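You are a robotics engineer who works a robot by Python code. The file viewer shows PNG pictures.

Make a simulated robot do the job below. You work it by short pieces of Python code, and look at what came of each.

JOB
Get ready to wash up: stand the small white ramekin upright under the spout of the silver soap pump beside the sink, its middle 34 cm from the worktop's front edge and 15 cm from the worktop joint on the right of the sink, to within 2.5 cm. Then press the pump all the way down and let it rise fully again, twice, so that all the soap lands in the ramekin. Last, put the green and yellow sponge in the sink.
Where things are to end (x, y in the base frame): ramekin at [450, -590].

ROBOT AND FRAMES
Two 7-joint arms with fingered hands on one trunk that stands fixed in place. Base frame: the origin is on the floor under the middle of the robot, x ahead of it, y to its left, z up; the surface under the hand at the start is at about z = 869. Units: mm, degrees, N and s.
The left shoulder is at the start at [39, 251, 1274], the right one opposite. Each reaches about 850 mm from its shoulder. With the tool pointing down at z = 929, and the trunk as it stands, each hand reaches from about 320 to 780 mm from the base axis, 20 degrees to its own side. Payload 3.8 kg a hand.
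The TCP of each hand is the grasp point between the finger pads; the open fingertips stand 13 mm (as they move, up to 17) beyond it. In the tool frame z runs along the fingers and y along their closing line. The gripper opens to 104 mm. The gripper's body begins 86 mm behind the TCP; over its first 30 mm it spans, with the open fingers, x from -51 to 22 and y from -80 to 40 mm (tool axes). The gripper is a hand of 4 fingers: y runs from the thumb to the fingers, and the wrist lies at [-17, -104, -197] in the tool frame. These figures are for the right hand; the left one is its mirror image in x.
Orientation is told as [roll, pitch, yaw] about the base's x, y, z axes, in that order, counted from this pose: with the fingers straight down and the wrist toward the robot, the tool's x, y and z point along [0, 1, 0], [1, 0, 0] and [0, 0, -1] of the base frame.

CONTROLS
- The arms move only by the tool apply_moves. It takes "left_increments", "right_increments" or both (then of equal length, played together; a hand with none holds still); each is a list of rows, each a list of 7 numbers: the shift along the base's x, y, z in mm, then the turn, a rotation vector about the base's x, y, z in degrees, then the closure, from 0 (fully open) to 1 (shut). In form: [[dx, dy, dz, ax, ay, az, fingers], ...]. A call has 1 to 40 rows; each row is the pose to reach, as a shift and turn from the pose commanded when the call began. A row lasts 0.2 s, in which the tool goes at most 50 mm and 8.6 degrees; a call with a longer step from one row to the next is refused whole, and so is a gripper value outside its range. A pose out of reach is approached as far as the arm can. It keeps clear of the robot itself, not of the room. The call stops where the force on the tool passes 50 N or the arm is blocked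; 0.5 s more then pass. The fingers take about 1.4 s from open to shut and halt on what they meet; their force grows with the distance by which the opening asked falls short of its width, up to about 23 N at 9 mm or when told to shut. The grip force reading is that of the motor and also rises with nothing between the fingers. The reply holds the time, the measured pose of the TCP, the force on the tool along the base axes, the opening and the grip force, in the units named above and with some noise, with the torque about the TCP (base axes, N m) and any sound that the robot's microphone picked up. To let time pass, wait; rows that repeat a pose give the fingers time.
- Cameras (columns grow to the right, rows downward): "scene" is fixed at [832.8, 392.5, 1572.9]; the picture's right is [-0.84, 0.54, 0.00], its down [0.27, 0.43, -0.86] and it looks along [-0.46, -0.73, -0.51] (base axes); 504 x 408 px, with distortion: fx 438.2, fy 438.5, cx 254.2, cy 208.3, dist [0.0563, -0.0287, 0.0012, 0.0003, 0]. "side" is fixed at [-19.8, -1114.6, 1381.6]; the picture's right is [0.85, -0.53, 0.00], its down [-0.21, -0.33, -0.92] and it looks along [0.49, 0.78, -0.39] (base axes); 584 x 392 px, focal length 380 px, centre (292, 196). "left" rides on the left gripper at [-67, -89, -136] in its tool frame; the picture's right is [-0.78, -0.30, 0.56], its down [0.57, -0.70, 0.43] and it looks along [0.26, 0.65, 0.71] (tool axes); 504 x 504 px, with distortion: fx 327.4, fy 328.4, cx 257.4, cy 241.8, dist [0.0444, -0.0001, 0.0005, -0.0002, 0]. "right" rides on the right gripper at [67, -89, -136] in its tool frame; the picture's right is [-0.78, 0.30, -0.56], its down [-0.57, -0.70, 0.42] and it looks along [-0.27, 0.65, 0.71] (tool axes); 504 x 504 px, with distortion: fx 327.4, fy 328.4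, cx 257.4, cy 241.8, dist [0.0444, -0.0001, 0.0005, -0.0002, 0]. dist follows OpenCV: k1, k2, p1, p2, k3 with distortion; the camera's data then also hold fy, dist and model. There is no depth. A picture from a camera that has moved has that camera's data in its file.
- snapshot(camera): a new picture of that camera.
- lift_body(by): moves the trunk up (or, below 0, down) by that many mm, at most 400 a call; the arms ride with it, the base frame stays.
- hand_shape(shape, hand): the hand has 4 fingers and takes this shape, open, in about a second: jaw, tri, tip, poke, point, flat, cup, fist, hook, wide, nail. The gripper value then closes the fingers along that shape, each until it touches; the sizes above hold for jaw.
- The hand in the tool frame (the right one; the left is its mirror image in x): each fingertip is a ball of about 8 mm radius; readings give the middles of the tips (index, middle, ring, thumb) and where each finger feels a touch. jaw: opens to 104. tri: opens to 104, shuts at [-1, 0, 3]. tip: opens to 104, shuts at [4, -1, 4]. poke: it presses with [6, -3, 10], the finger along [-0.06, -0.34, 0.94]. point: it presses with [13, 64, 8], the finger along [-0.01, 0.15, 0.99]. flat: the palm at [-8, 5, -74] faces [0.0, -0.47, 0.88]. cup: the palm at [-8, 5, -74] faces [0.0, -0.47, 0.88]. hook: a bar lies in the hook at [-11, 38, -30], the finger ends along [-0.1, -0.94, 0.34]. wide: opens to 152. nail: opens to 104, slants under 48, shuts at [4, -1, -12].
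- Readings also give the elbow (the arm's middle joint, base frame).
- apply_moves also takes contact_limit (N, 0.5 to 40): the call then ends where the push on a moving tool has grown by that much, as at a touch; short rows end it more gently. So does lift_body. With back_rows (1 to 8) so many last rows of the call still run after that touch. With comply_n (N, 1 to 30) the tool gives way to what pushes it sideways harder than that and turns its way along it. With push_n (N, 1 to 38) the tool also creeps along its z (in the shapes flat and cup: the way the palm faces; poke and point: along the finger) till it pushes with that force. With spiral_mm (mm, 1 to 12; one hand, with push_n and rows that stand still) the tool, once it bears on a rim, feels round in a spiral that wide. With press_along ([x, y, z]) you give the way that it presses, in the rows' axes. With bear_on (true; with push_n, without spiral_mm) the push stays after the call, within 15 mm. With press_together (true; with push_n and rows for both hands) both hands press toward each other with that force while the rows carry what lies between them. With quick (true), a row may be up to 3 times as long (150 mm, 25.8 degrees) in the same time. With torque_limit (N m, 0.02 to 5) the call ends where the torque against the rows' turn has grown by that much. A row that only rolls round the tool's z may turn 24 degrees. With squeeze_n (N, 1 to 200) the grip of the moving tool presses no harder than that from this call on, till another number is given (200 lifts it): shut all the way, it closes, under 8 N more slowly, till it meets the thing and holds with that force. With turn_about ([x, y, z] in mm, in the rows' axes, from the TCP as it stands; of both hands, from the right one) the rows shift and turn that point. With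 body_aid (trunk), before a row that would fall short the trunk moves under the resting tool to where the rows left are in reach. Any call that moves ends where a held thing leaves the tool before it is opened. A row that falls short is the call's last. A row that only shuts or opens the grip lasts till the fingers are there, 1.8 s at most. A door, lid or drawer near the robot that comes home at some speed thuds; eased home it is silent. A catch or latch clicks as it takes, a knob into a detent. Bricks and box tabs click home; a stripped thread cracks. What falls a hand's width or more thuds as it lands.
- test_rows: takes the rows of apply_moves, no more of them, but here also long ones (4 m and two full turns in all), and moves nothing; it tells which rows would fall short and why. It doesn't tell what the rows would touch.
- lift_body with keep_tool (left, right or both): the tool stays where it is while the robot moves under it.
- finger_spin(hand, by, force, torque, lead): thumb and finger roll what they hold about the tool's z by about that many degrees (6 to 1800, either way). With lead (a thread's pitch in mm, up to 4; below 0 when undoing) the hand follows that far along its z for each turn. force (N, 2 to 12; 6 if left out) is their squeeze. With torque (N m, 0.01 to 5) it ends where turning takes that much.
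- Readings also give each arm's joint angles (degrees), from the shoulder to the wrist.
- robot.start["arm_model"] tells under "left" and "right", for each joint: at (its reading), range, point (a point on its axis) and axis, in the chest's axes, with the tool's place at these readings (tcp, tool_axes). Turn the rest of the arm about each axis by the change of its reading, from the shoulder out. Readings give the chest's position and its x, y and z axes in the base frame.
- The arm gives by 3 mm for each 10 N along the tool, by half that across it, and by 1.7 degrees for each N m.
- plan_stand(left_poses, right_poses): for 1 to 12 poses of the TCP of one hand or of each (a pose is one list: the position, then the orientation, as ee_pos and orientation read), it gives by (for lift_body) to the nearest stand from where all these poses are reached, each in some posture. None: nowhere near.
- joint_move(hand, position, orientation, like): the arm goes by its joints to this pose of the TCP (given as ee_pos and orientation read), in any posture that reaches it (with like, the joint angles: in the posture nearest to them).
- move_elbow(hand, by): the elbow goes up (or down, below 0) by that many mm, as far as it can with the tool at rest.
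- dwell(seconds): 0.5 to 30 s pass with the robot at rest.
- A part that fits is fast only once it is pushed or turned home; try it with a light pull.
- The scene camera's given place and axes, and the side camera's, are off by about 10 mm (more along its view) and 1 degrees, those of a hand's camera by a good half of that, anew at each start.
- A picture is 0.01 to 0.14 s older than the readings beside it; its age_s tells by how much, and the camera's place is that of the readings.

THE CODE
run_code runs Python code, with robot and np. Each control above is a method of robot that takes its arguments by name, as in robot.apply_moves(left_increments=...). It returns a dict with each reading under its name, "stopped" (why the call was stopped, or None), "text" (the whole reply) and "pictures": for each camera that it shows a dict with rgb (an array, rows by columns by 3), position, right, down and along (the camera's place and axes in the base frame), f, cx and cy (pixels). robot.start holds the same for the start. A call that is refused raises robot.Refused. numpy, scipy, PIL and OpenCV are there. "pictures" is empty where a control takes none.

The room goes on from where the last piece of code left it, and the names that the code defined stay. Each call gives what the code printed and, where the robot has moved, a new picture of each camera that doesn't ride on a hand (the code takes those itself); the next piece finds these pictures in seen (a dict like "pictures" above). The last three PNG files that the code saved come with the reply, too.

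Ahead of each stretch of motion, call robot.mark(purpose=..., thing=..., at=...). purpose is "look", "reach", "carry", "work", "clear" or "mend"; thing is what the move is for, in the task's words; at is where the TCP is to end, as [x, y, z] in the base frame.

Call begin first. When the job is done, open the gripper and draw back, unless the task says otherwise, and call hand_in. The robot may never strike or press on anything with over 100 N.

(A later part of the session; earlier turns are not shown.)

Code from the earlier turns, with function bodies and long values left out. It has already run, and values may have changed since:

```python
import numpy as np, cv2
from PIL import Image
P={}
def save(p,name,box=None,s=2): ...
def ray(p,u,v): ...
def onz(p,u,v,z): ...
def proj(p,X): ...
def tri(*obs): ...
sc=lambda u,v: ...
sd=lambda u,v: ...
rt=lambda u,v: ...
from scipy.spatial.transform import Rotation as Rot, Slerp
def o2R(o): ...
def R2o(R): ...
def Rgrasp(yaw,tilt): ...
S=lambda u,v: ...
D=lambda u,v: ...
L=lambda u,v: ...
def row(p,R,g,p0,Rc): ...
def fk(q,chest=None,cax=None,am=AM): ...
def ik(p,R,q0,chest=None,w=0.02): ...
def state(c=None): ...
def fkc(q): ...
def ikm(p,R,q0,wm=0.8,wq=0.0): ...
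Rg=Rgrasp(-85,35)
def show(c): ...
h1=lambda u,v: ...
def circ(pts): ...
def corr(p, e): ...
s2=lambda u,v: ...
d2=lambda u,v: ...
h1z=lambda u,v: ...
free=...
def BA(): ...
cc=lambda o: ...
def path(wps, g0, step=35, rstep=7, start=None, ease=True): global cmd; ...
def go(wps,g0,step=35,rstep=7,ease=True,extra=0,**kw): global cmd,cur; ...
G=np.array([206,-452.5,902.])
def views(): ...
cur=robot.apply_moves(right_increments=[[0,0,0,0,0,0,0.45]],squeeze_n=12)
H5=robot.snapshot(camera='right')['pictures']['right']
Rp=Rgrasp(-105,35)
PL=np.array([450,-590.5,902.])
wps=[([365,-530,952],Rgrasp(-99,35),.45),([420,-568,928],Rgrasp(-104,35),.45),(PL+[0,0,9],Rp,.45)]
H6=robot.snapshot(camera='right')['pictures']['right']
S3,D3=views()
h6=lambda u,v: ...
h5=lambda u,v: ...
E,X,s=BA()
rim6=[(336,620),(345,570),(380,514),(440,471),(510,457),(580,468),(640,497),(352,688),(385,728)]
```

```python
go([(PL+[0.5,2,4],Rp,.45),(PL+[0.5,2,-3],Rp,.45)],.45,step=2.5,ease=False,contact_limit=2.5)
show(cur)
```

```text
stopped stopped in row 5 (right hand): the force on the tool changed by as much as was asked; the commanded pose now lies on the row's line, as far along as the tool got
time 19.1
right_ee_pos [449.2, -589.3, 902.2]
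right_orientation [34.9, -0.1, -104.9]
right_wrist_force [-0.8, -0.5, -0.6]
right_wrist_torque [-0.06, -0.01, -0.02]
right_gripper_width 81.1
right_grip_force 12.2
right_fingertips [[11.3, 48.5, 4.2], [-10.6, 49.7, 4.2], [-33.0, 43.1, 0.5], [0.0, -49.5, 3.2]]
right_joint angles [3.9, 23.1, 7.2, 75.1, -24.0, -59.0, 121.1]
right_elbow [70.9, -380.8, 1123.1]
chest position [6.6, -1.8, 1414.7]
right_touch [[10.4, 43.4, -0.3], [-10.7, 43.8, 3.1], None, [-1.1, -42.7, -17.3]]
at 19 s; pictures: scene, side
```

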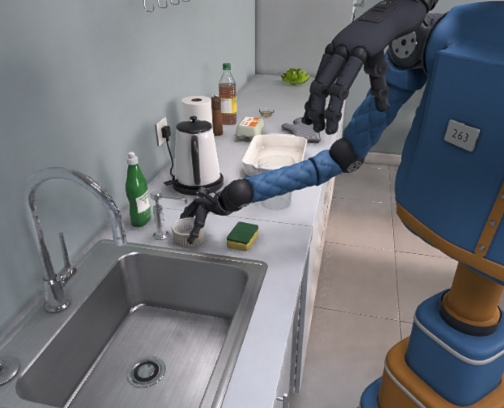

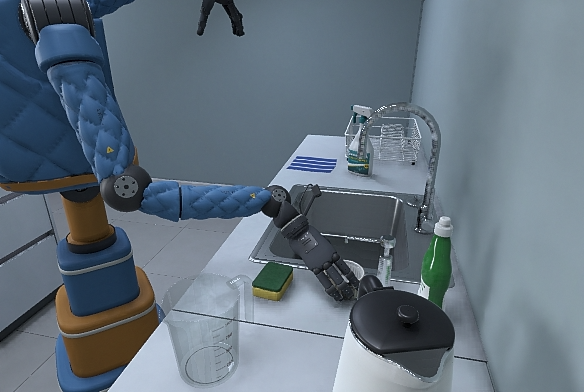

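```python
fd=np.array([-0.06,-0.34,0.94]);fd/=np.linalg.norm(fd)
def Rpoke(yaw):
    R=o2R([0,0,yaw]);a=R@fd;b=np.array([0,0,-1.]);ax=np.cross(a,b)
    return Rot.from_rotvec(ax/np.linalg.norm(ax)*np.arccos(a@b)).as_matrix()@R
Rk=Rpoke(-55);print(R2o(Rk))
tipk=np.array([6,-3,10.])
HEAD=np.array([506.5,-648.3,1010.])
hover=HEAD+[-22,22,50]-Rk@tipk
p1,_=state();cmd=(p1,Rp)
back=p1-Rp[:,2]*70
wps=[(back,Rp,0),(back+[-22,16,50],Rgrasp(-100,33),0),([425,-585,1052],o2R([15,-10,-75]),0),(hover,Rk,0)]
rows=path(wps,0,step=30)
print(len(rows),robot.test_rows(right_increments=rows+[row(HEAD-Rk@tipk-[0,0,25],Rk,0,*cmd)])['text'])
# clearance of fingertips from the spout and head along the way
tp=np.array([[12,59,3],[-11,60,4],[-35,60,0],[0,-60,1],[15,35,-70],[15,-50,-60],[15,0,-85]],float)
sp=np.r_[np.linspace([447,-590,987],[447,-590,1001],4),np.linspace([447,-590,1001],[506,-648,1001],15),np.linspace([529,-754,1000],[529,-754,1094],8)]
for r in rows:
    R=Rot.from_rotvec(r[3:6],degrees=True).as_matrix()@Rp;T=p1+r[:3]+tp@R.T
    print((p1+r[:3]).round(0),np.linalg.norm(T[:,None]-sp[None],axis=2).min(1).round(0))
```

```text
[  3.65222278 -19.84793699 -55.63919922]
15 every row is in reach
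right fingertips at the last pose, as now bent (base frame): [[538.0, -684.0, 1008.0], [520.0, -696.0, 1007.0], [499.0, -704.0, 1008.0], [477.0, -614.0, 975.0]]
[ 439. -587.  917.] [ 88. 100. 114.  94.  50.  61.  45.]
[ 429. -584.  932.] [ 77.  91. 106.  85.  58.  66.  56.]
[ 417. -581.  949.] [ 69.  84. 102.  79.  69.  74.  73.]
[ 406. -576.  969.] [65. 80. 99. 79. 84. 88. 91.]
[ 397. -569.  991.] [ 64.  79.  98.  88. 101. 107. 113.]
[ 390. -564. 1012.] [ 66.  80. 100.  98. 117. 125. 131.]
[ 398. -569. 1021.] [ 62.  73.  92.  94. 115. 124. 130.]
[ 406. -574. 1030.] [ 61.  70.  87.  90. 117. 123. 131.]
[ 414. -579. 1040.] [ 63.  71.  86.  86. 121. 124. 134.]
[ 422. -583. 1048.] [ 67.  73.  88.  83. 127. 126. 139.]
[ 433. -592. 1055.] [ 71.  76.  90.  75. 133. 123. 141.]
[ 446. -602. 1059.] [ 75.  79.  93.  63. 137. 118. 142.]
[ 458. -612. 1063.] [ 79.  83.  95.  55. 141. 114. 145.]
[ 469. -621. 1067.] [ 84.  86.  89.  50. 144. 112. 148.]
[ 479. -630. 1070.] [ 85.  75.  74.  48. 139. 112. 150.]
at 19 s; pictures: scene, side
```

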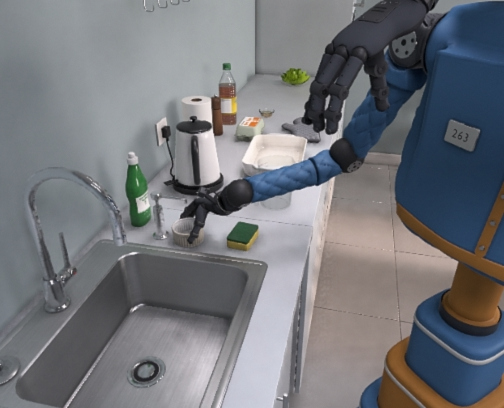

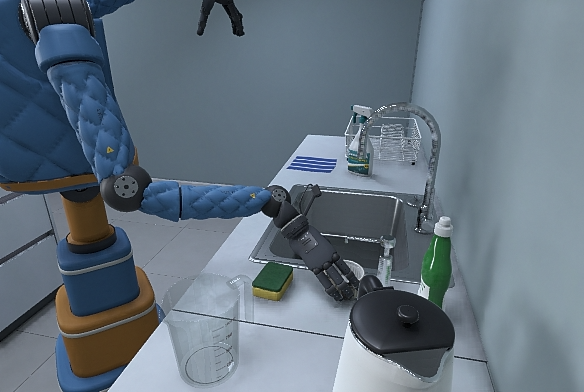

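```python
robot.mark(purpose='clear',thing='small white ramekin',at=back.tolist())
cur=robot.apply_moves(right_increments=[[0,0,0,0,0,0,0]])
print(cur['right_gripper_width'],cur.get('right_touch'),cur['right_wrist_force'])
if cur['right_gripper_width']>100:
    go(wps[:1],0,step=24,ease=False)
    H7=robot.snapshot(camera='right')['pictures']['right'];H7['cam']='right'
    robot.mark(purpose='reach',thing='silver soap pump',at=(HEAD-Rk@tipk).tolist())
    go(wps[1:],0,step=32,ease=False)
    print(cur['stopped'])
    cur=robot.hand_shape(shape='poke',hand='right')
    print(cur['text'])
    H8=robot.snapshot(camera='right')['pictures']['right'];H8['cam']='right'
    save(np.hstack([H7['rgb'],H8['rgb']]),'a.png',None,2)
    S3,D3=views()
    save(S3,'b.png',(130,130,270,260),7);save(D3,'c.png',(270,170,450,330),5)
```

```text
103.2 None [-0.3, 0.5, -0.2]
None
time: 25.8
left_ee_pos: [430.1, -21.5, 1397.0]
left_orientation: [0.1, 0.1, 0.0]
left_wrist_force: [-0.7, 0.1, -0.8]
left_wrist_torque: [-0.02, 0.0, 0.01]
left_gripper_width: 103.5
left_grip_force: 0.1
left_shape: jaw
left_fingertips: [[-11.9, 58.3, 2.8], [10.9, 59.9, 4.0], [36.2, 60.3, 0.1], [-0.1, -59.9, 1.4]]
left_joint angles: [116.1, 12.8, -84.4, 103.4, -100.3, 95.5, -90.5]
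left_elbow: [314.2, 294.9, 1558.0]
right_ee_pos: [479.6, -629.9, 1068.8]
right_orientation: [3.7, -19.8, -55.8]
right_wrist_force: [1.0, 0.0, -0.1]
right_wrist_torque: [0.01, -0.01, 0.01]
right_gripper_width: 0.0
right_grip_force: 0.1
right_shape: poke
right_fingertips: [[6.7, -6.3, -0.1], [-10.8, -2.5, -40.8], [-30.1, -6.5, -50.2], [18.2, 3.5, -34.1]]
right_joint angles: [2.7, 52.2, -1.2, 93.9, 1.8, -64.3, 71.0]
right_elbow: [59.4, -502.4, 1218.2]
trunk travel left (down, up): [-565.0, 191.0]
chest position: [5.9, -1.7, 1416.5]
chest axes: [[0.9999, 0.0, -0.0121], [0.0, 1.0, 0.0015], [0.0121, -0.0015, 0.9999]]
at 26 s; pictures: scene, side, b.png, c.png
```

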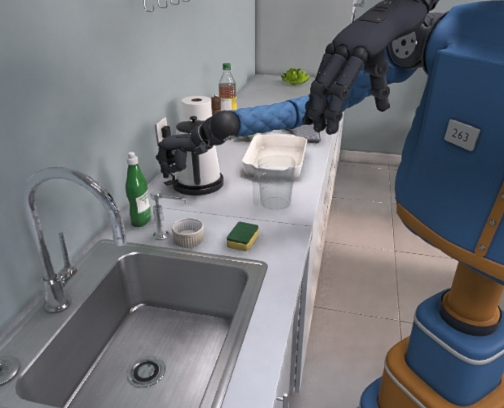

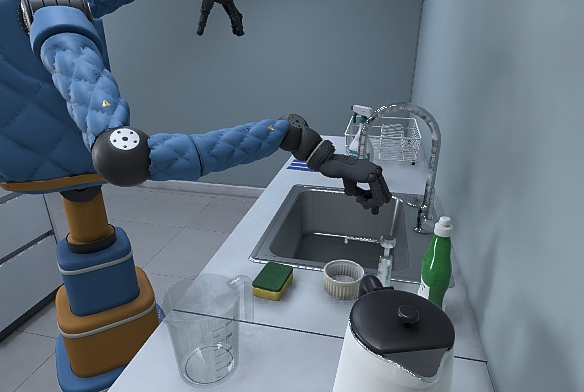

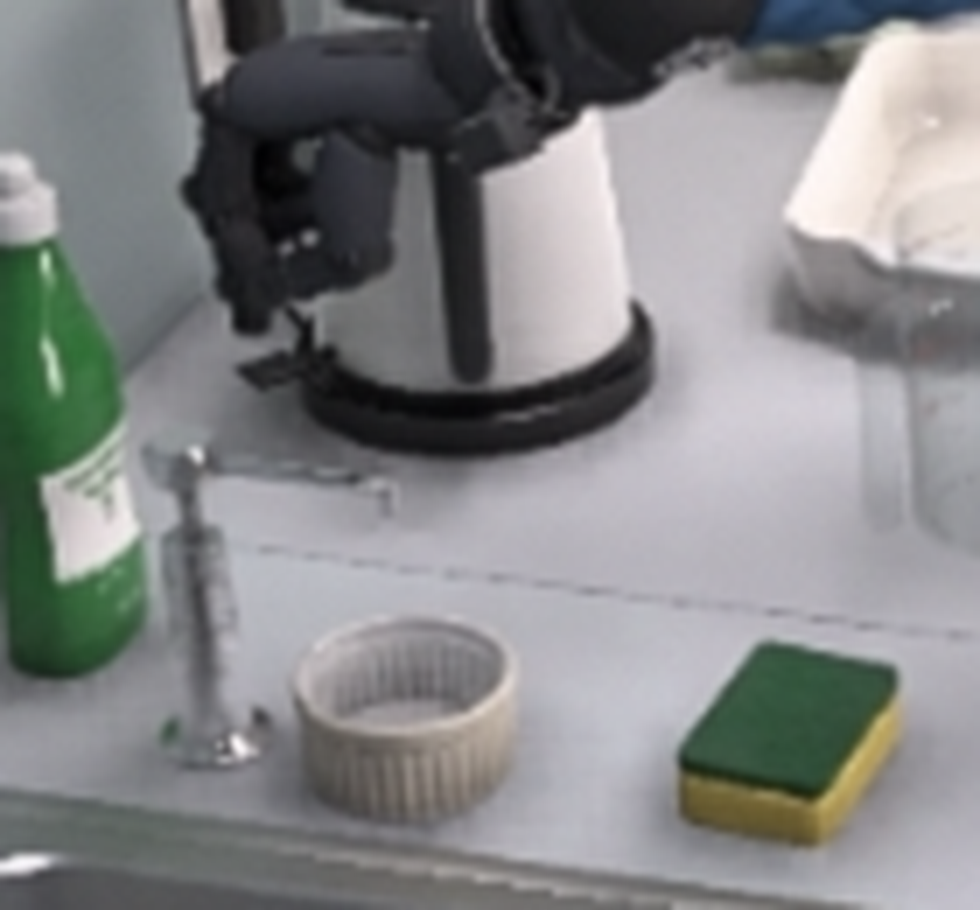

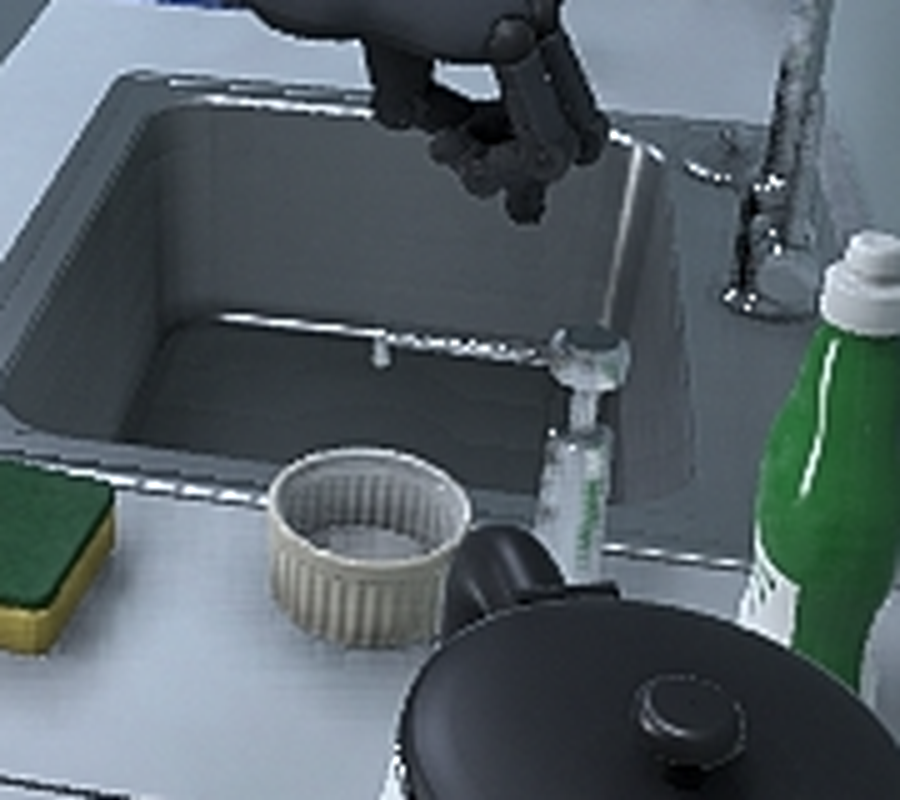

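View /workdir/runs/start0/a.png

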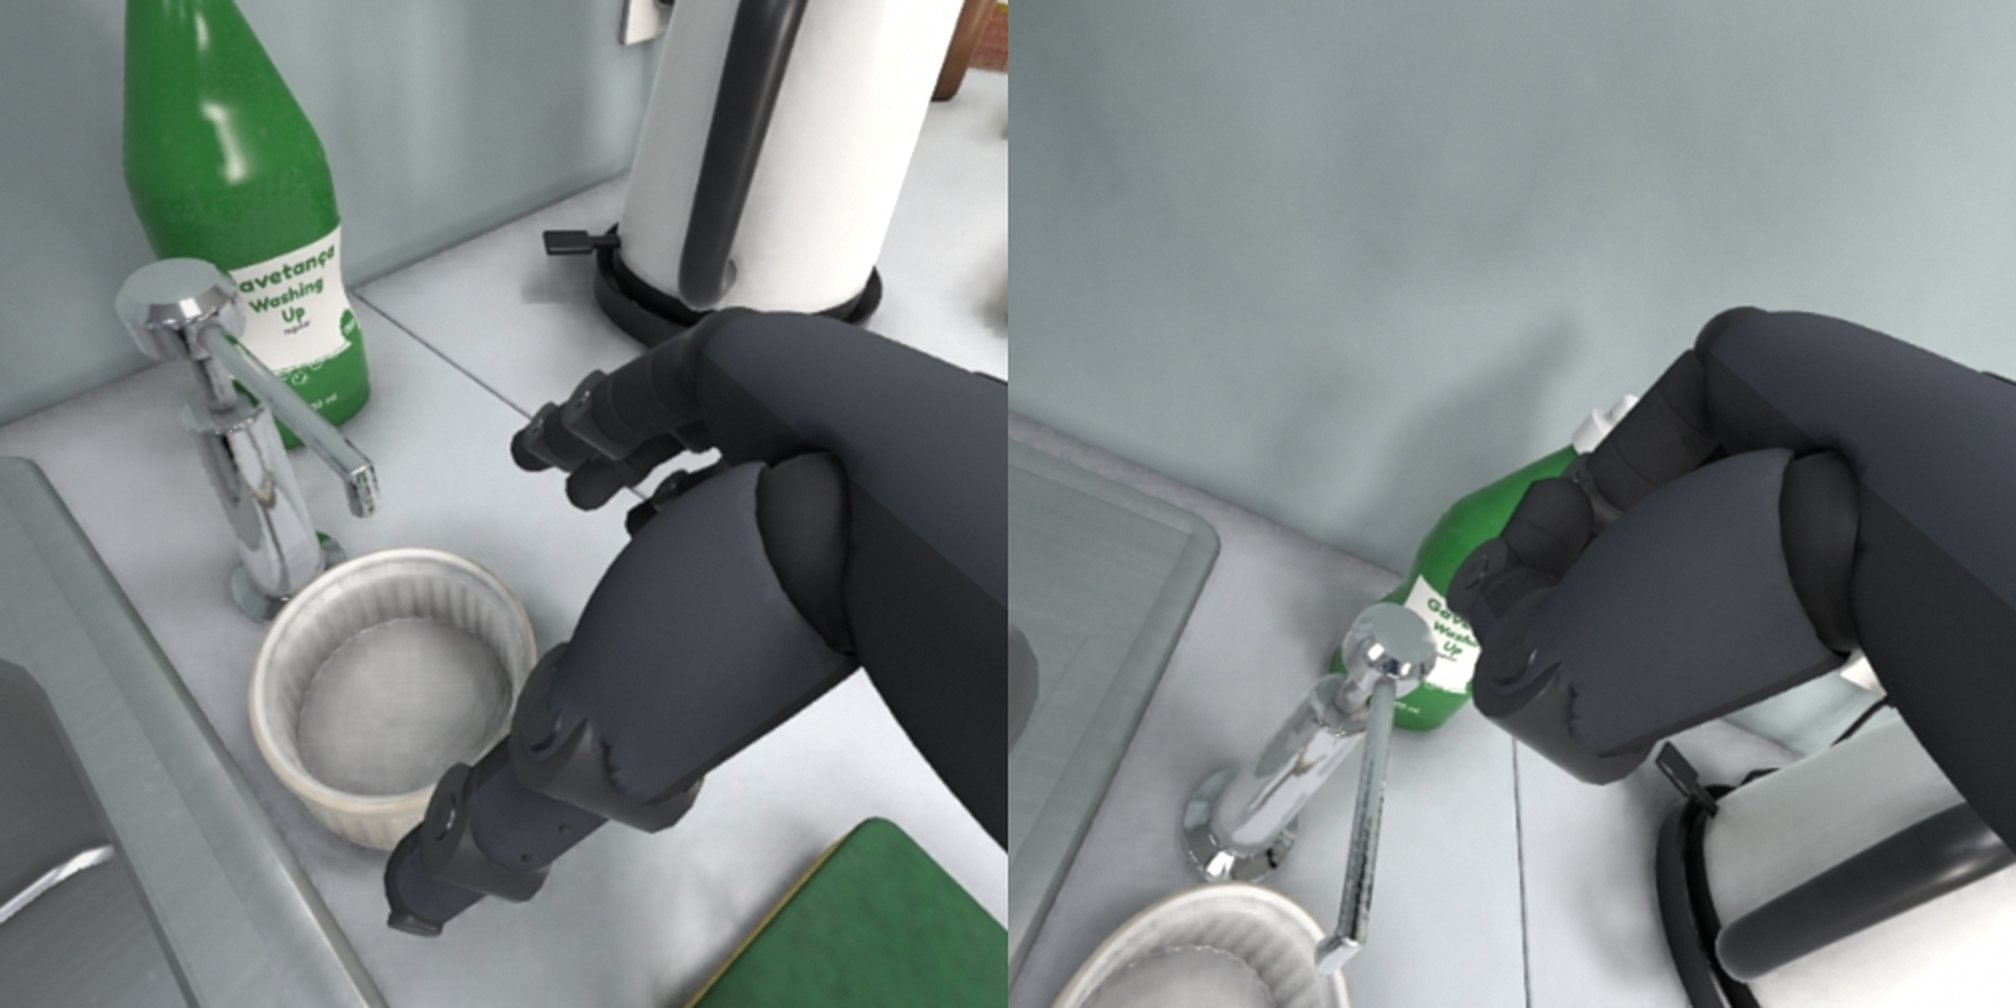

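```python
s3=lambda u,v:(P['scene'],130+u/7-.5,130+v/7-.5)
d3=lambda u,v:(P['side'],270+u/5-.5,170+v/5-.5)
print('ramekin',tri(cc(s3(407,677)),cc(d3(370,506))))
p0,Rc=state();ball=p0+Rc@np.array(cur['right_fingertips'][0]);print('ball',ball)
print('ball seen',tri(cc(s3(251,318)),cc(d3(526,208))))
print('head seen',tri(cc(s3(176,443)),cc(d3(590,338))))
im=cv2.resize(np.ascontiguousarray(H8['rgb']),None,fx=2,fy=2,interpolation=cv2.INTER_CUBIC)
for Xp,c in ((HEAD,(255,0,0)),(ball,(0,255,0)),([447.1,-590.7,987],(0,0,255))):
    u=(proj(corr(H8,E['right']),Xp)[0]+.5)*2;cv2.circle(im,(int(u[0]),int(u[1])),3,c,-1)
Image.fromarray(im).save('a.png');save(H7,'b.png',None,2)
```

```text
ramekin (array([ 448.1, -586.5,  914. ]), [0.6, 0.6])
ball [ 481.69145302 -621.09386653 1067.16664836]
ball seen (array([ 482.4, -627.5, 1065.7]), [1.6, 1.6])
head seen (array([ 509. , -647.2, 1009.2]), [0.9, 0.9])
at 26 s; pictures: a.png, b.png
```

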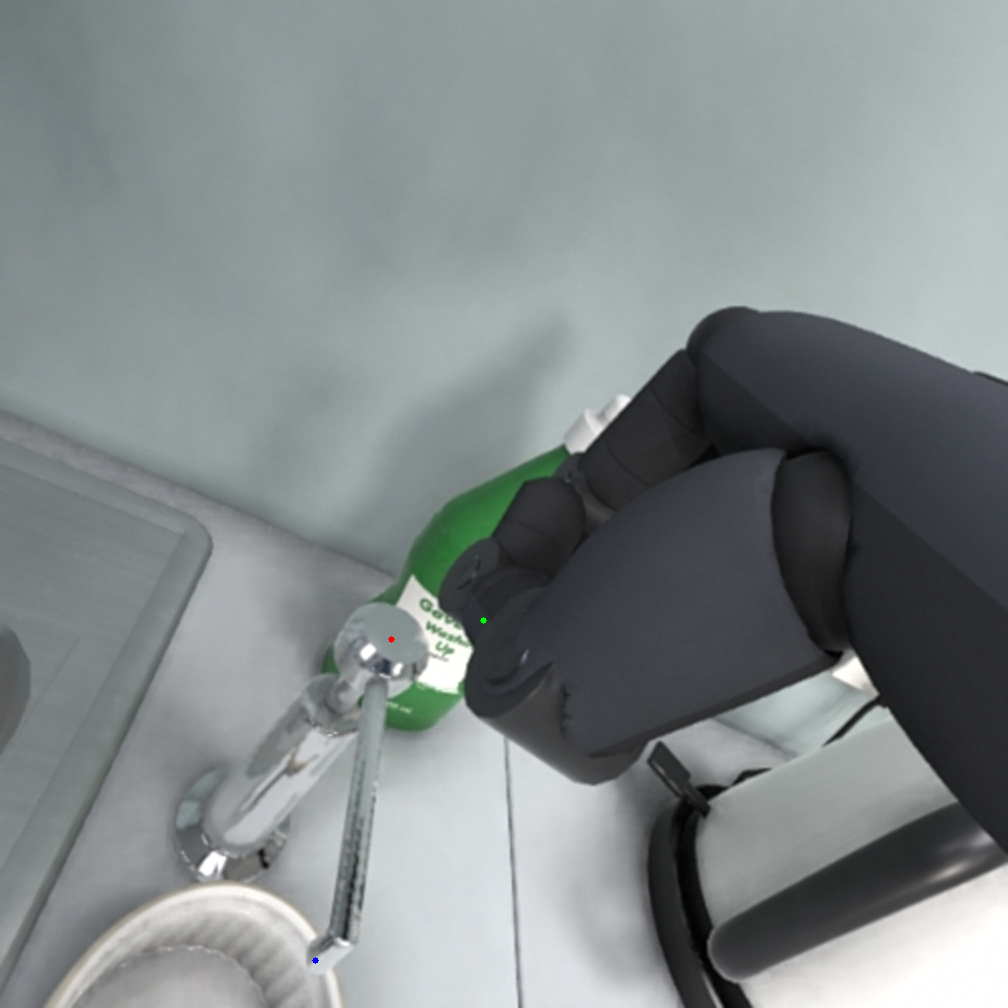

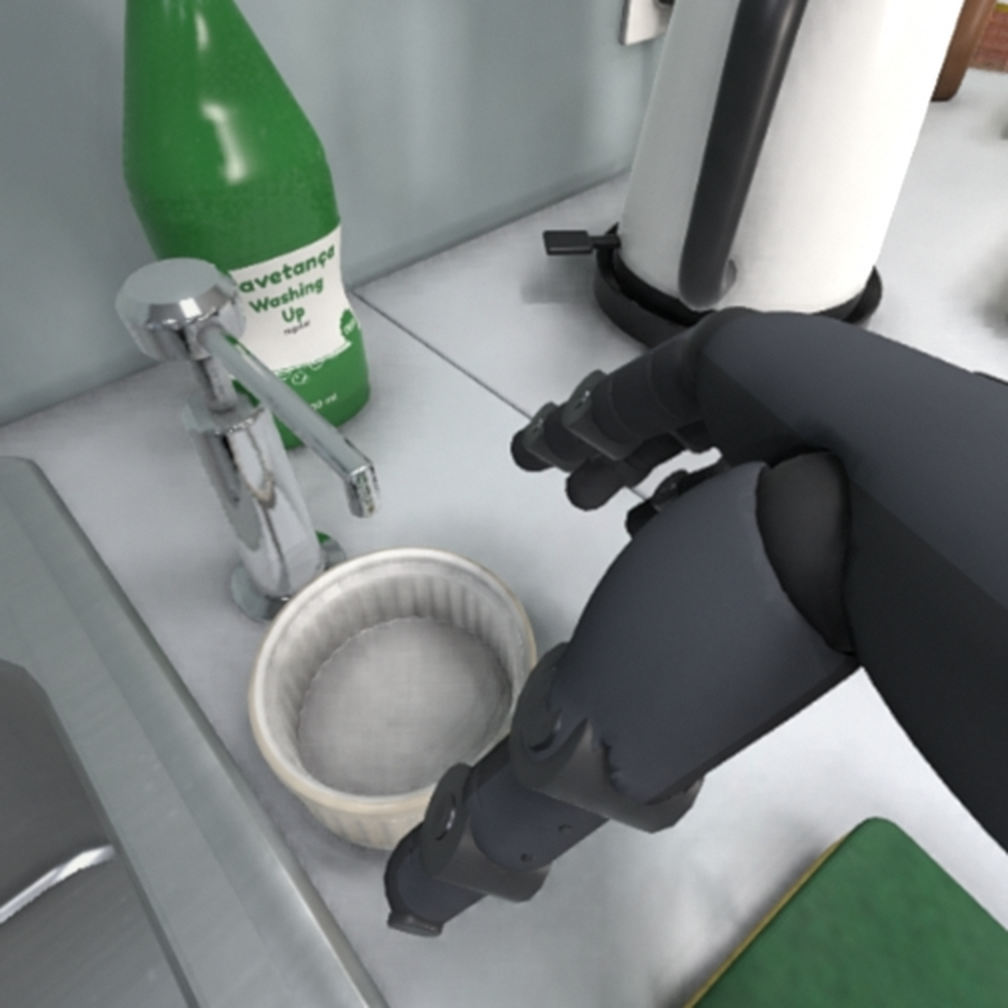

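```python
hh=lambda H,u,v:(H,u/2-.5,v/2-.5)
free['head']+=[hh(H7,178,277),hh(H8,384,628),s3(176,443),d3(590,338)]
free['noz']+=[hh(H7,367,508),hh(H8,319,964)]
E,X,s=BA()
print(X['head'],X['noz'],E['right'].round(2))
HEAD=X['head'].copy()
Tk=lambda d: HEAD+[0,0,-d]-Rk@np.array([6.2,-4,10.])
cmd=(hover,Rk)
robot.mark(purpose='reach',thing='silver soap pump',at=Tk(0).tolist())
go([(Tk(-22),Rk,0),(Tk(-7),Rk,0)],0,step=18)
print(cur['right_ee_pos'],Tk(-7),cur['right_fingertips'])
S3,D3=views()
A1=np.array(Image.fromarray(S3['rgb']).crop((135,165,215,255)).resize((480,540),Image.LANCZOS));B1=np.array(Image.fromarray(D3['rgb']).crop((325,210,405,300)).resize((480,540),Image.LANCZOS))
robot.mark(purpose='work',thing='silver soap pump',at=Tk(22).tolist())
go([(Tk(12),Rk,0)],0,step=4,ease=False,contact_limit=28)
show(cur);print('depth',Tk(0)[2]-cur['right_ee_pos'][2])
def pv():
    S3,D3=views();H=robot.snapshot(camera='right')['pictures']['right'];H['cam']='right'
    return np.hstack([np.array(Image.fromarray(S3['rgb']).crop((135,165,215,255)).resize((480,540),Image.LANCZOS)),np.array(Image.fromarray(D3['rgb']).crop((325,210,405,300)).resize((480,540),Image.LANCZOS))]),H
A2,H9=pv()
Image.fromarray(np.vstack([np.hstack([A1,B1]),A2])).save('a.png');save(H9,'b.png',None,2)
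```

```text
[ 507.20702477 -649.10719082 1009.85006476] [ 447.18920211 -589.97090412  987.54383142] [1.44 1.95 1.8  0.49 0.42 0.39]
[504.6, -653.3, 1026.5] [ 501.86026308 -653.37836177 1027.22355203] [[6.1, -11.7, -2.3], [-10.9, -3.3, -45.1], [-30.6, -7.2, -54.3], [17.0, 0.0, -34.3]]
stopped None
time 29.5
right_ee_pos [503.3, -653.6, 1011.6]
right_orientation [3.9, -20.0, -55.7]
right_wrist_force [-1.8, 1.0, 6.9]
right_wrist_torque [0.04, 0.0, 0.04]
right_gripper_width 0.0
right_grip_force 0.1
right_fingertips [[5.7, -8.2, 0.3], [-10.9, -3.3, -45.1], [-30.6, -7.2, -54.3], [18.9, -2.4, -34.7]]
right_joint angles [10.9, 46.3, -6.1, 76.1, -3.6, -52.0, 70.5]
right_elbow [92.0, -481.6, 1198.3]
chest position [6.2, -0.7, 1415.5]
right_touch [[4.8, -6.1, 8.3], None, None, None]
depth 8.623552028367612
at 30 s; pictures: scene, side, a.png, b.png
```

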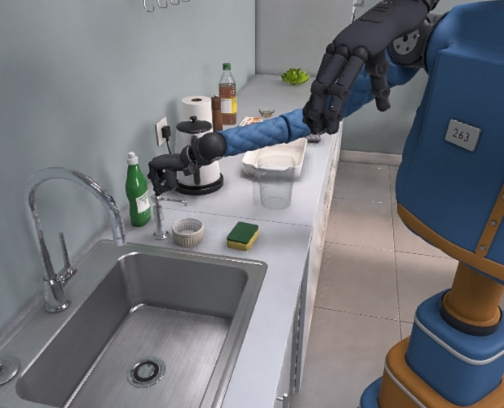

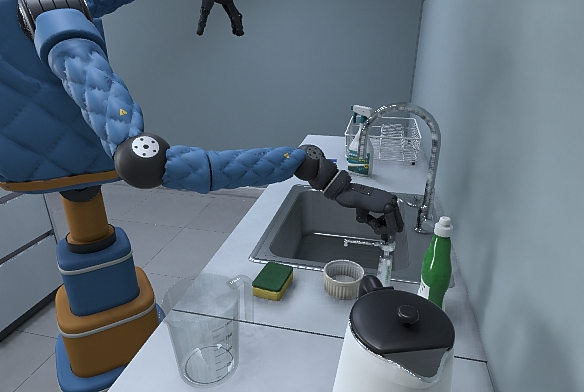

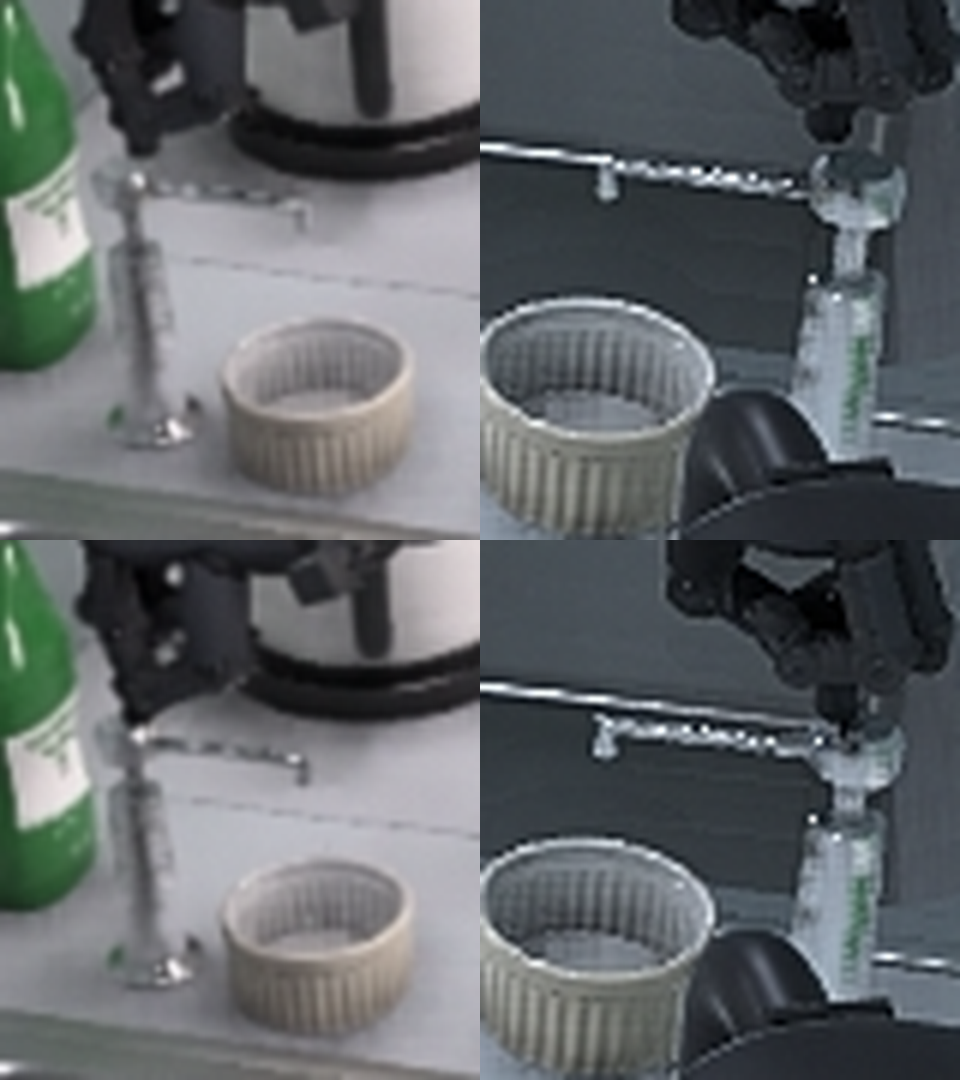

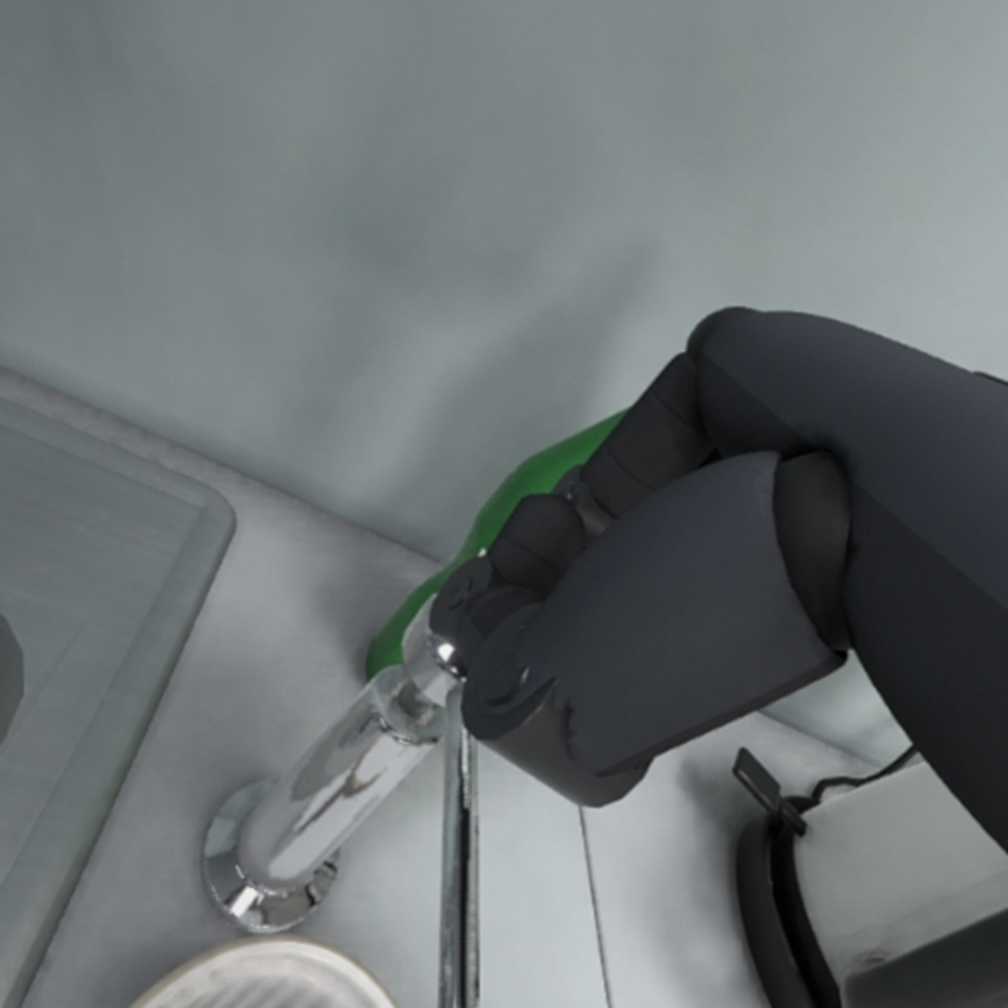

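```python
go([(Tk(36),Rk,0)],0,step=3,ease=False,contact_limit=18)
show(cur);print('depth',Tk(0)[2]-cur['right_ee_pos'][2])
A3,H10=pv()
Image.fromarray(np.vstack([np.hstack([A1,B1]),A3])).save('a.png');save(H10,'b.png',None,2)
```

```text
stopped stopped in row 8 (right hand): the force on the tool changed by as much as was asked; the commanded pose now lies on the row's line, as far along as the tool got
time 32.6
right_ee_pos [510.8, -659.3, 1008.2]
right_orientation [5.0, -21.6, -56.3]
right_wrist_force [2.3, -3.1, 7.9]
right_wrist_torque [0.02, -0.05, -0.03]
right_gripper_width 0.0
right_grip_force 0.1
right_fingertips [[7.1, -0.9, 2.6], [-10.9, -3.3, -45.1], [-30.6, -7.2, -54.3], [7.2, -3.0, -39.2]]
right_joint angles [11.3, 45.1, -5.5, 74.2, -6.6, -49.4, 71.9]
right_elbow [93.8, -477.7, 1194.0]
chest position [7.4, -2.8, 1415.5]
right_touch [[5.9, -2.2, 8.3], None, None, None]
depth 12.02355202836759
at 33 s; pictures: scene, side, a.png, b.png
```

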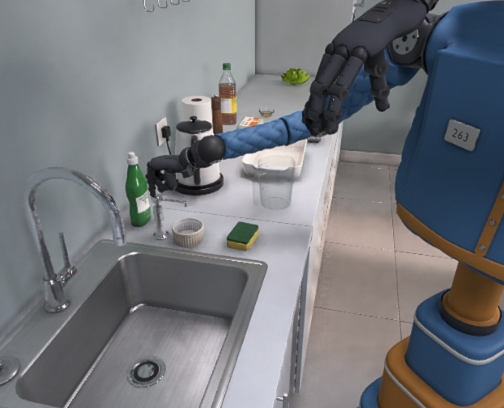

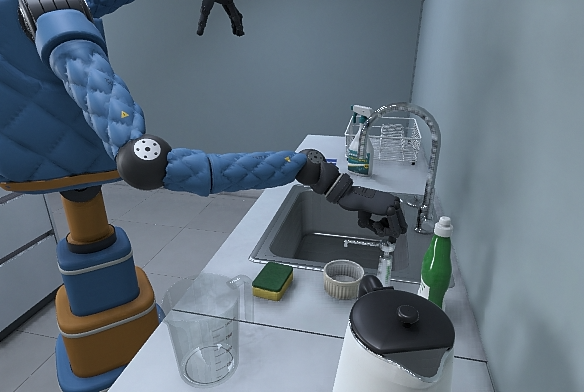

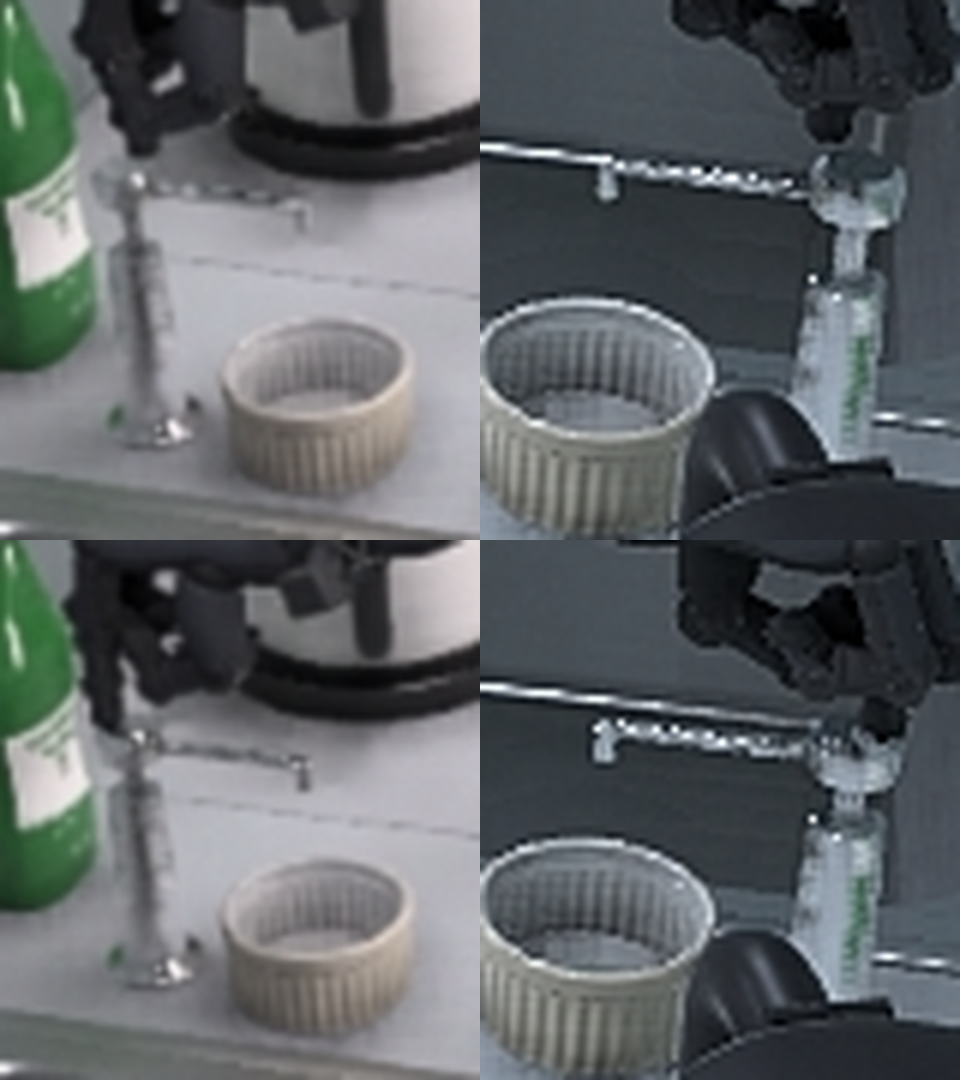

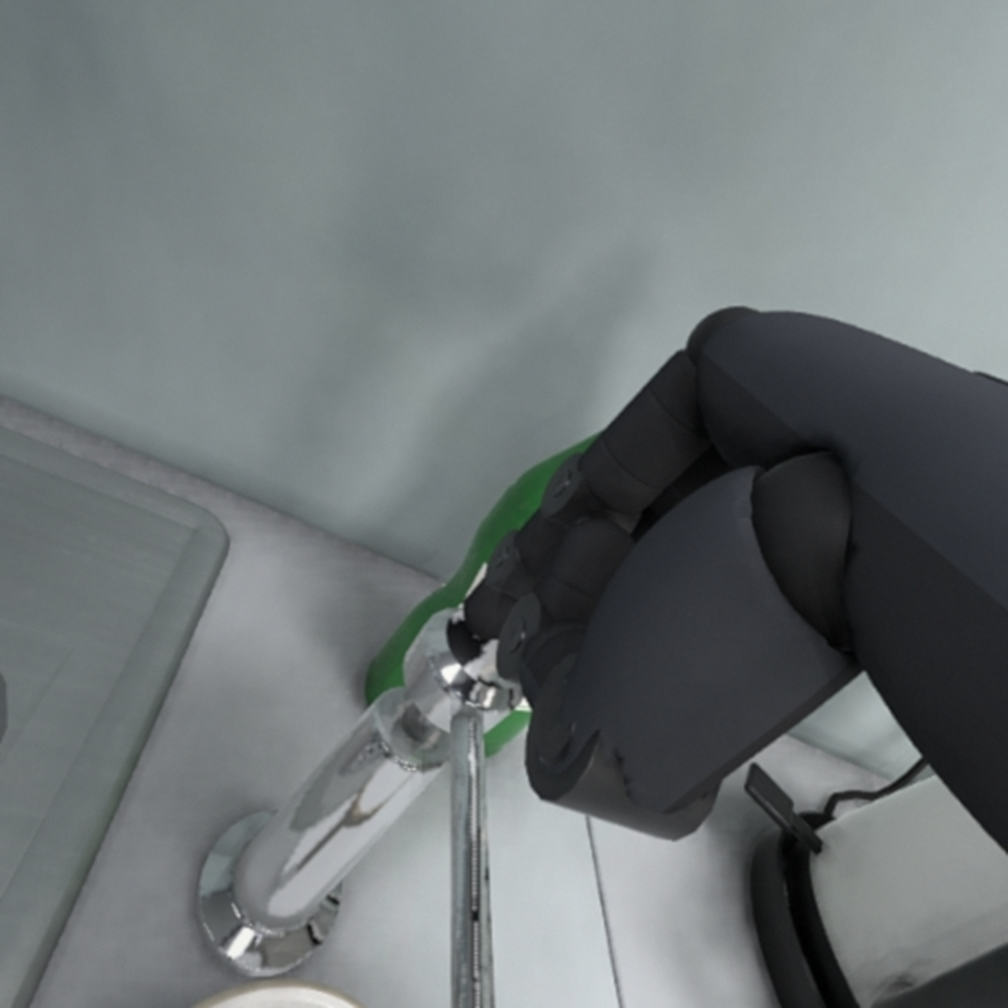

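```python
print(cur['text'])
t=robot.test_rows(right_increments=[[0,0,0,0,0,0,0]]);print(t['text'])
p0,Rc=state();print(p0+np.array(cur['right_fingertips'])@Rc.T)
print('touch',p0+Rc@np.array(cur['right_touch'][0]),HEAD)
S4,D4=views()
save(S4,'a.png',(165,205,215,255),16);save(D4,'b.png',(315,230,405,305),11)
```

```text
time: 32.6
left_ee_pos: [430.3, -21.9, 1396.7]
left_orientation: [0.2, 0.2, 0.0]
left_wrist_force: [-0.3, 0.5, -0.6]
left_wrist_torque: [0.01, -0.02, -0.03]
left_gripper_width: 103.5
left_grip_force: 0.1
left_shape: jaw
left_fingertips: [[-11.9, 58.3, 2.8], [10.9, 59.9, 4.0], [36.2, 60.3, 0.1], [-0.1, -59.9, 1.4]]
left_joint angles: [116.1, 12.7, -84.4, 103.2, -100.2, 95.5, -90.5]
left_elbow: [314.2, 294.9, 1558.0]
right_ee_pos: [510.8, -659.3, 1008.2]
right_orientation: [5.0, -21.6, -56.3]
right_wrist_force: [2.3, -3.1, 7.9]
right_wrist_torque: [0.02, -0.05, -0.03]
right_gripper_width: 0.0
right_grip_force: 0.1
right_shape: poke
right_fingertips: [[7.1, -0.9, 2.6], [-10.9, -3.3, -45.1], [-30.6, -7.2, -54.3], [7.2, -3.0, -39.2]]
right_touch: [[5.9, -2.2, 8.3], -, -, -]
right_joint angles: [11.3, 45.1, -5.5, 74.2, -6.6, -49.4, 71.9]
right_elbow: [93.8, -477.7, 1194.0]
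right joints allow a turn about the tool's z of: [90.0, -50.0]
trunk travel left (down, up): [-566.0, 190.0]
chest position: [7.4, -2.8, 1415.5]
chest axes: [[0.9999, 0.0, -0.0121], [0.0, 1.0, 0.0014], [0.0121, -0.0014, 0.9999]]
stopped in row 8 (right hand): the force on the tool changed by as much as was asked; the commanded pose now lies on the row's line, as far along as the tool got
every row is in reach
right fingertips at the last pose, as now bent (base frame): [[514.0, -653.0, 999.0], [485.0, -650.0, 1042.0], [465.0, -655.0, 1047.0], [501.0, -640.0, 1039.0]]
[[ 516.81127034 -655.1574223  1006.03581911]
 [ 487.81095092 -651.48413716 1047.87525564]
 [ 467.28352394 -657.52004692 1053.36456662]
 [ 504.27287886 -642.7433553  1043.98762644]]
touch [ 516.74055069 -656.31055707 1000.18045584] [ 507.20702477 -649.10719082 1009.85006476]
at 33 s; pictures: scene, side, a.png, b.png
```

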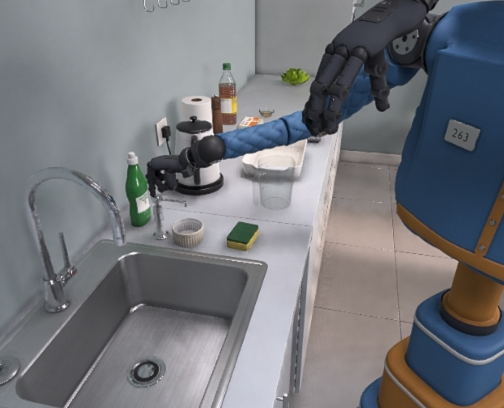

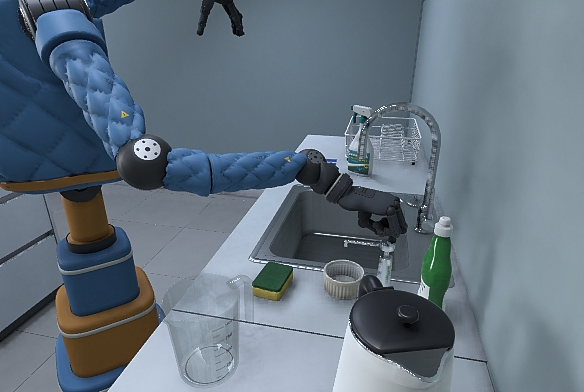

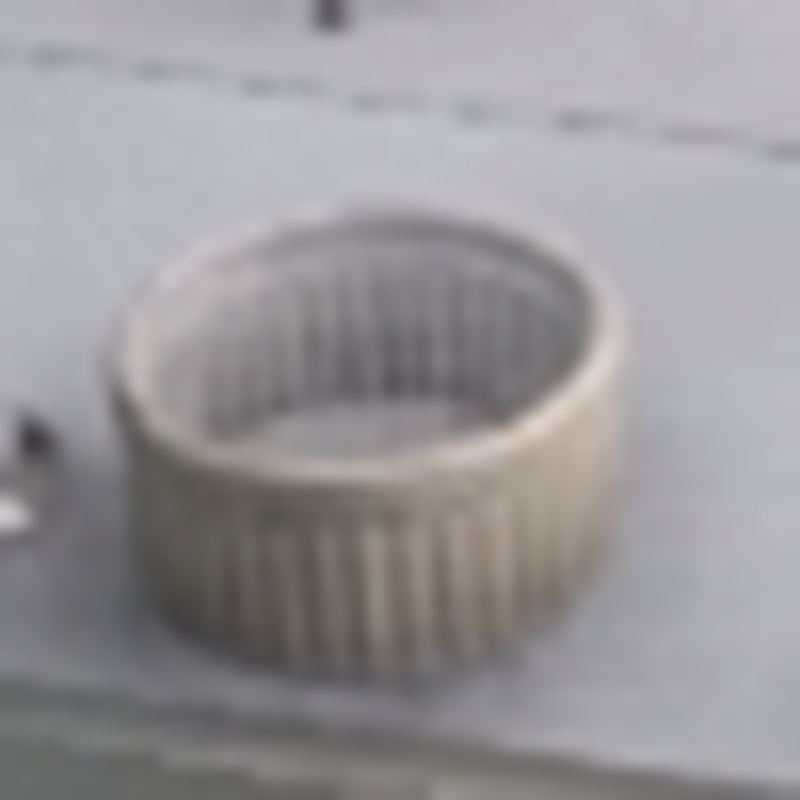

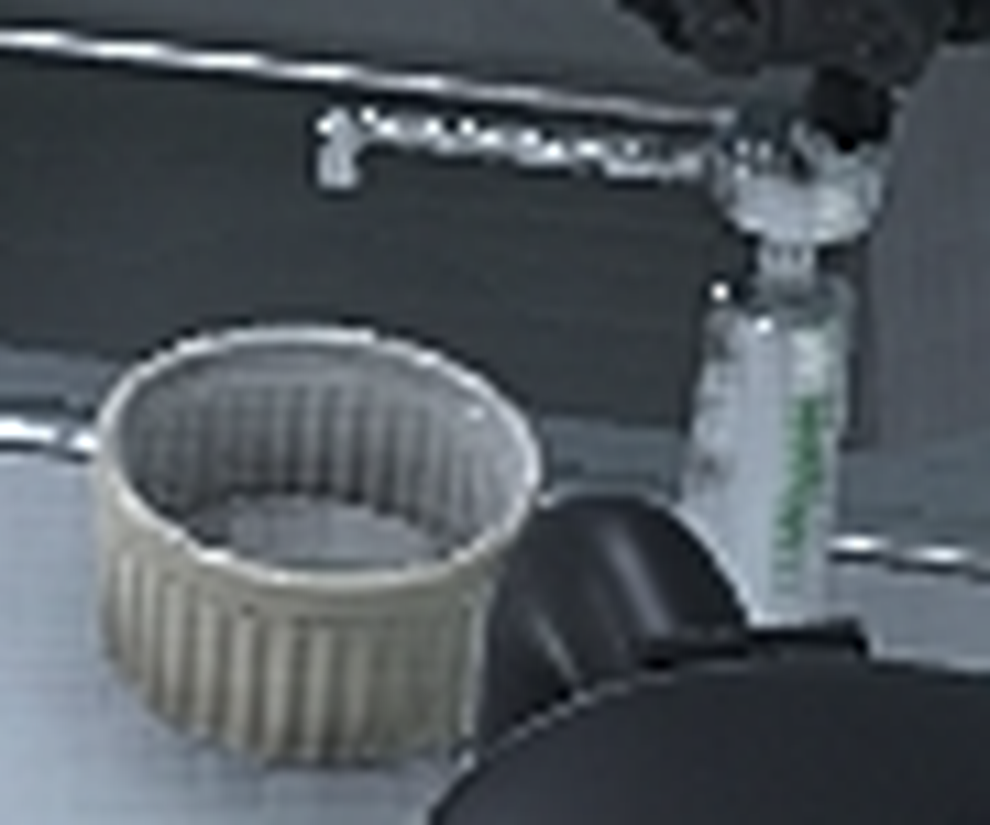

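```python
tc=np.array([[514.0,-653.0,999.0],[485.0,-650.0,1042.0],[465.0,-655.0,1047.0],[501.0,-640.0,1039.0]])
pc=(tc-np.array(cur['right_fingertips'])@Rk.T).mean(0);print('commanded',pc)
cmd=(pc,Rk)
ballk=np.array([6.8,-0.8,2.5])
Tk=lambda d: HEAD+[0,0,8-d]-Rk@ballk
print(Tk(0))
robot.mark(purpose='work',thing='silver soap pump',at=Tk(-8).tolist())
go([(np.r_[pc[:2]+[-2,1.5],Tk(-5)[2]],Rk,0),(Tk(-8),Rk,0)],0,step=7,ease=False,extra=2)
show(cur)
p0,Rc=state();print('ball',p0+Rc@np.array(cur['right_fingertips'][0]),HEAD)
A4,H11=pv()
Image.fromarray(np.vstack([np.hstack([A1,B1]),A4])).save('a.png');save(H11,'b.png',None,2)
```

```text
commanded [ 506.97015895 -656.63142572 1001.46437024]
[ 501.50317252 -653.07051774 1020.06097165]
stopped None
time 34.4
right_ee_pos [501.1, -653.4, 1030.0]
right_orientation [4.6, -21.2, -56.2]
right_wrist_force [0.0, 0.6, 0.2]
right_wrist_torque [0.0, -0.02, -0.02]
right_gripper_width 0.0
right_grip_force 0.2
right_fingertips [[6.2, 0.0, 2.9], [-10.9, -3.3, -45.1], [-30.6, -7.2, -54.3], [6.9, -3.4, -39.8]]
right_joint angles [8.6, 47.2, -3.7, 80.5, -3.6, -54.0, 70.5]
right_elbow [83.1, -485.9, 1200.2]
chest position [7.5, -2.9, 1415.6]
ball [ 506.91026171 -650.55193031 1027.76855252] [ 507.20702477 -649.10719082 1009.85006476]
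at 34 s; pictures: scene, side, a.png, b.png
```

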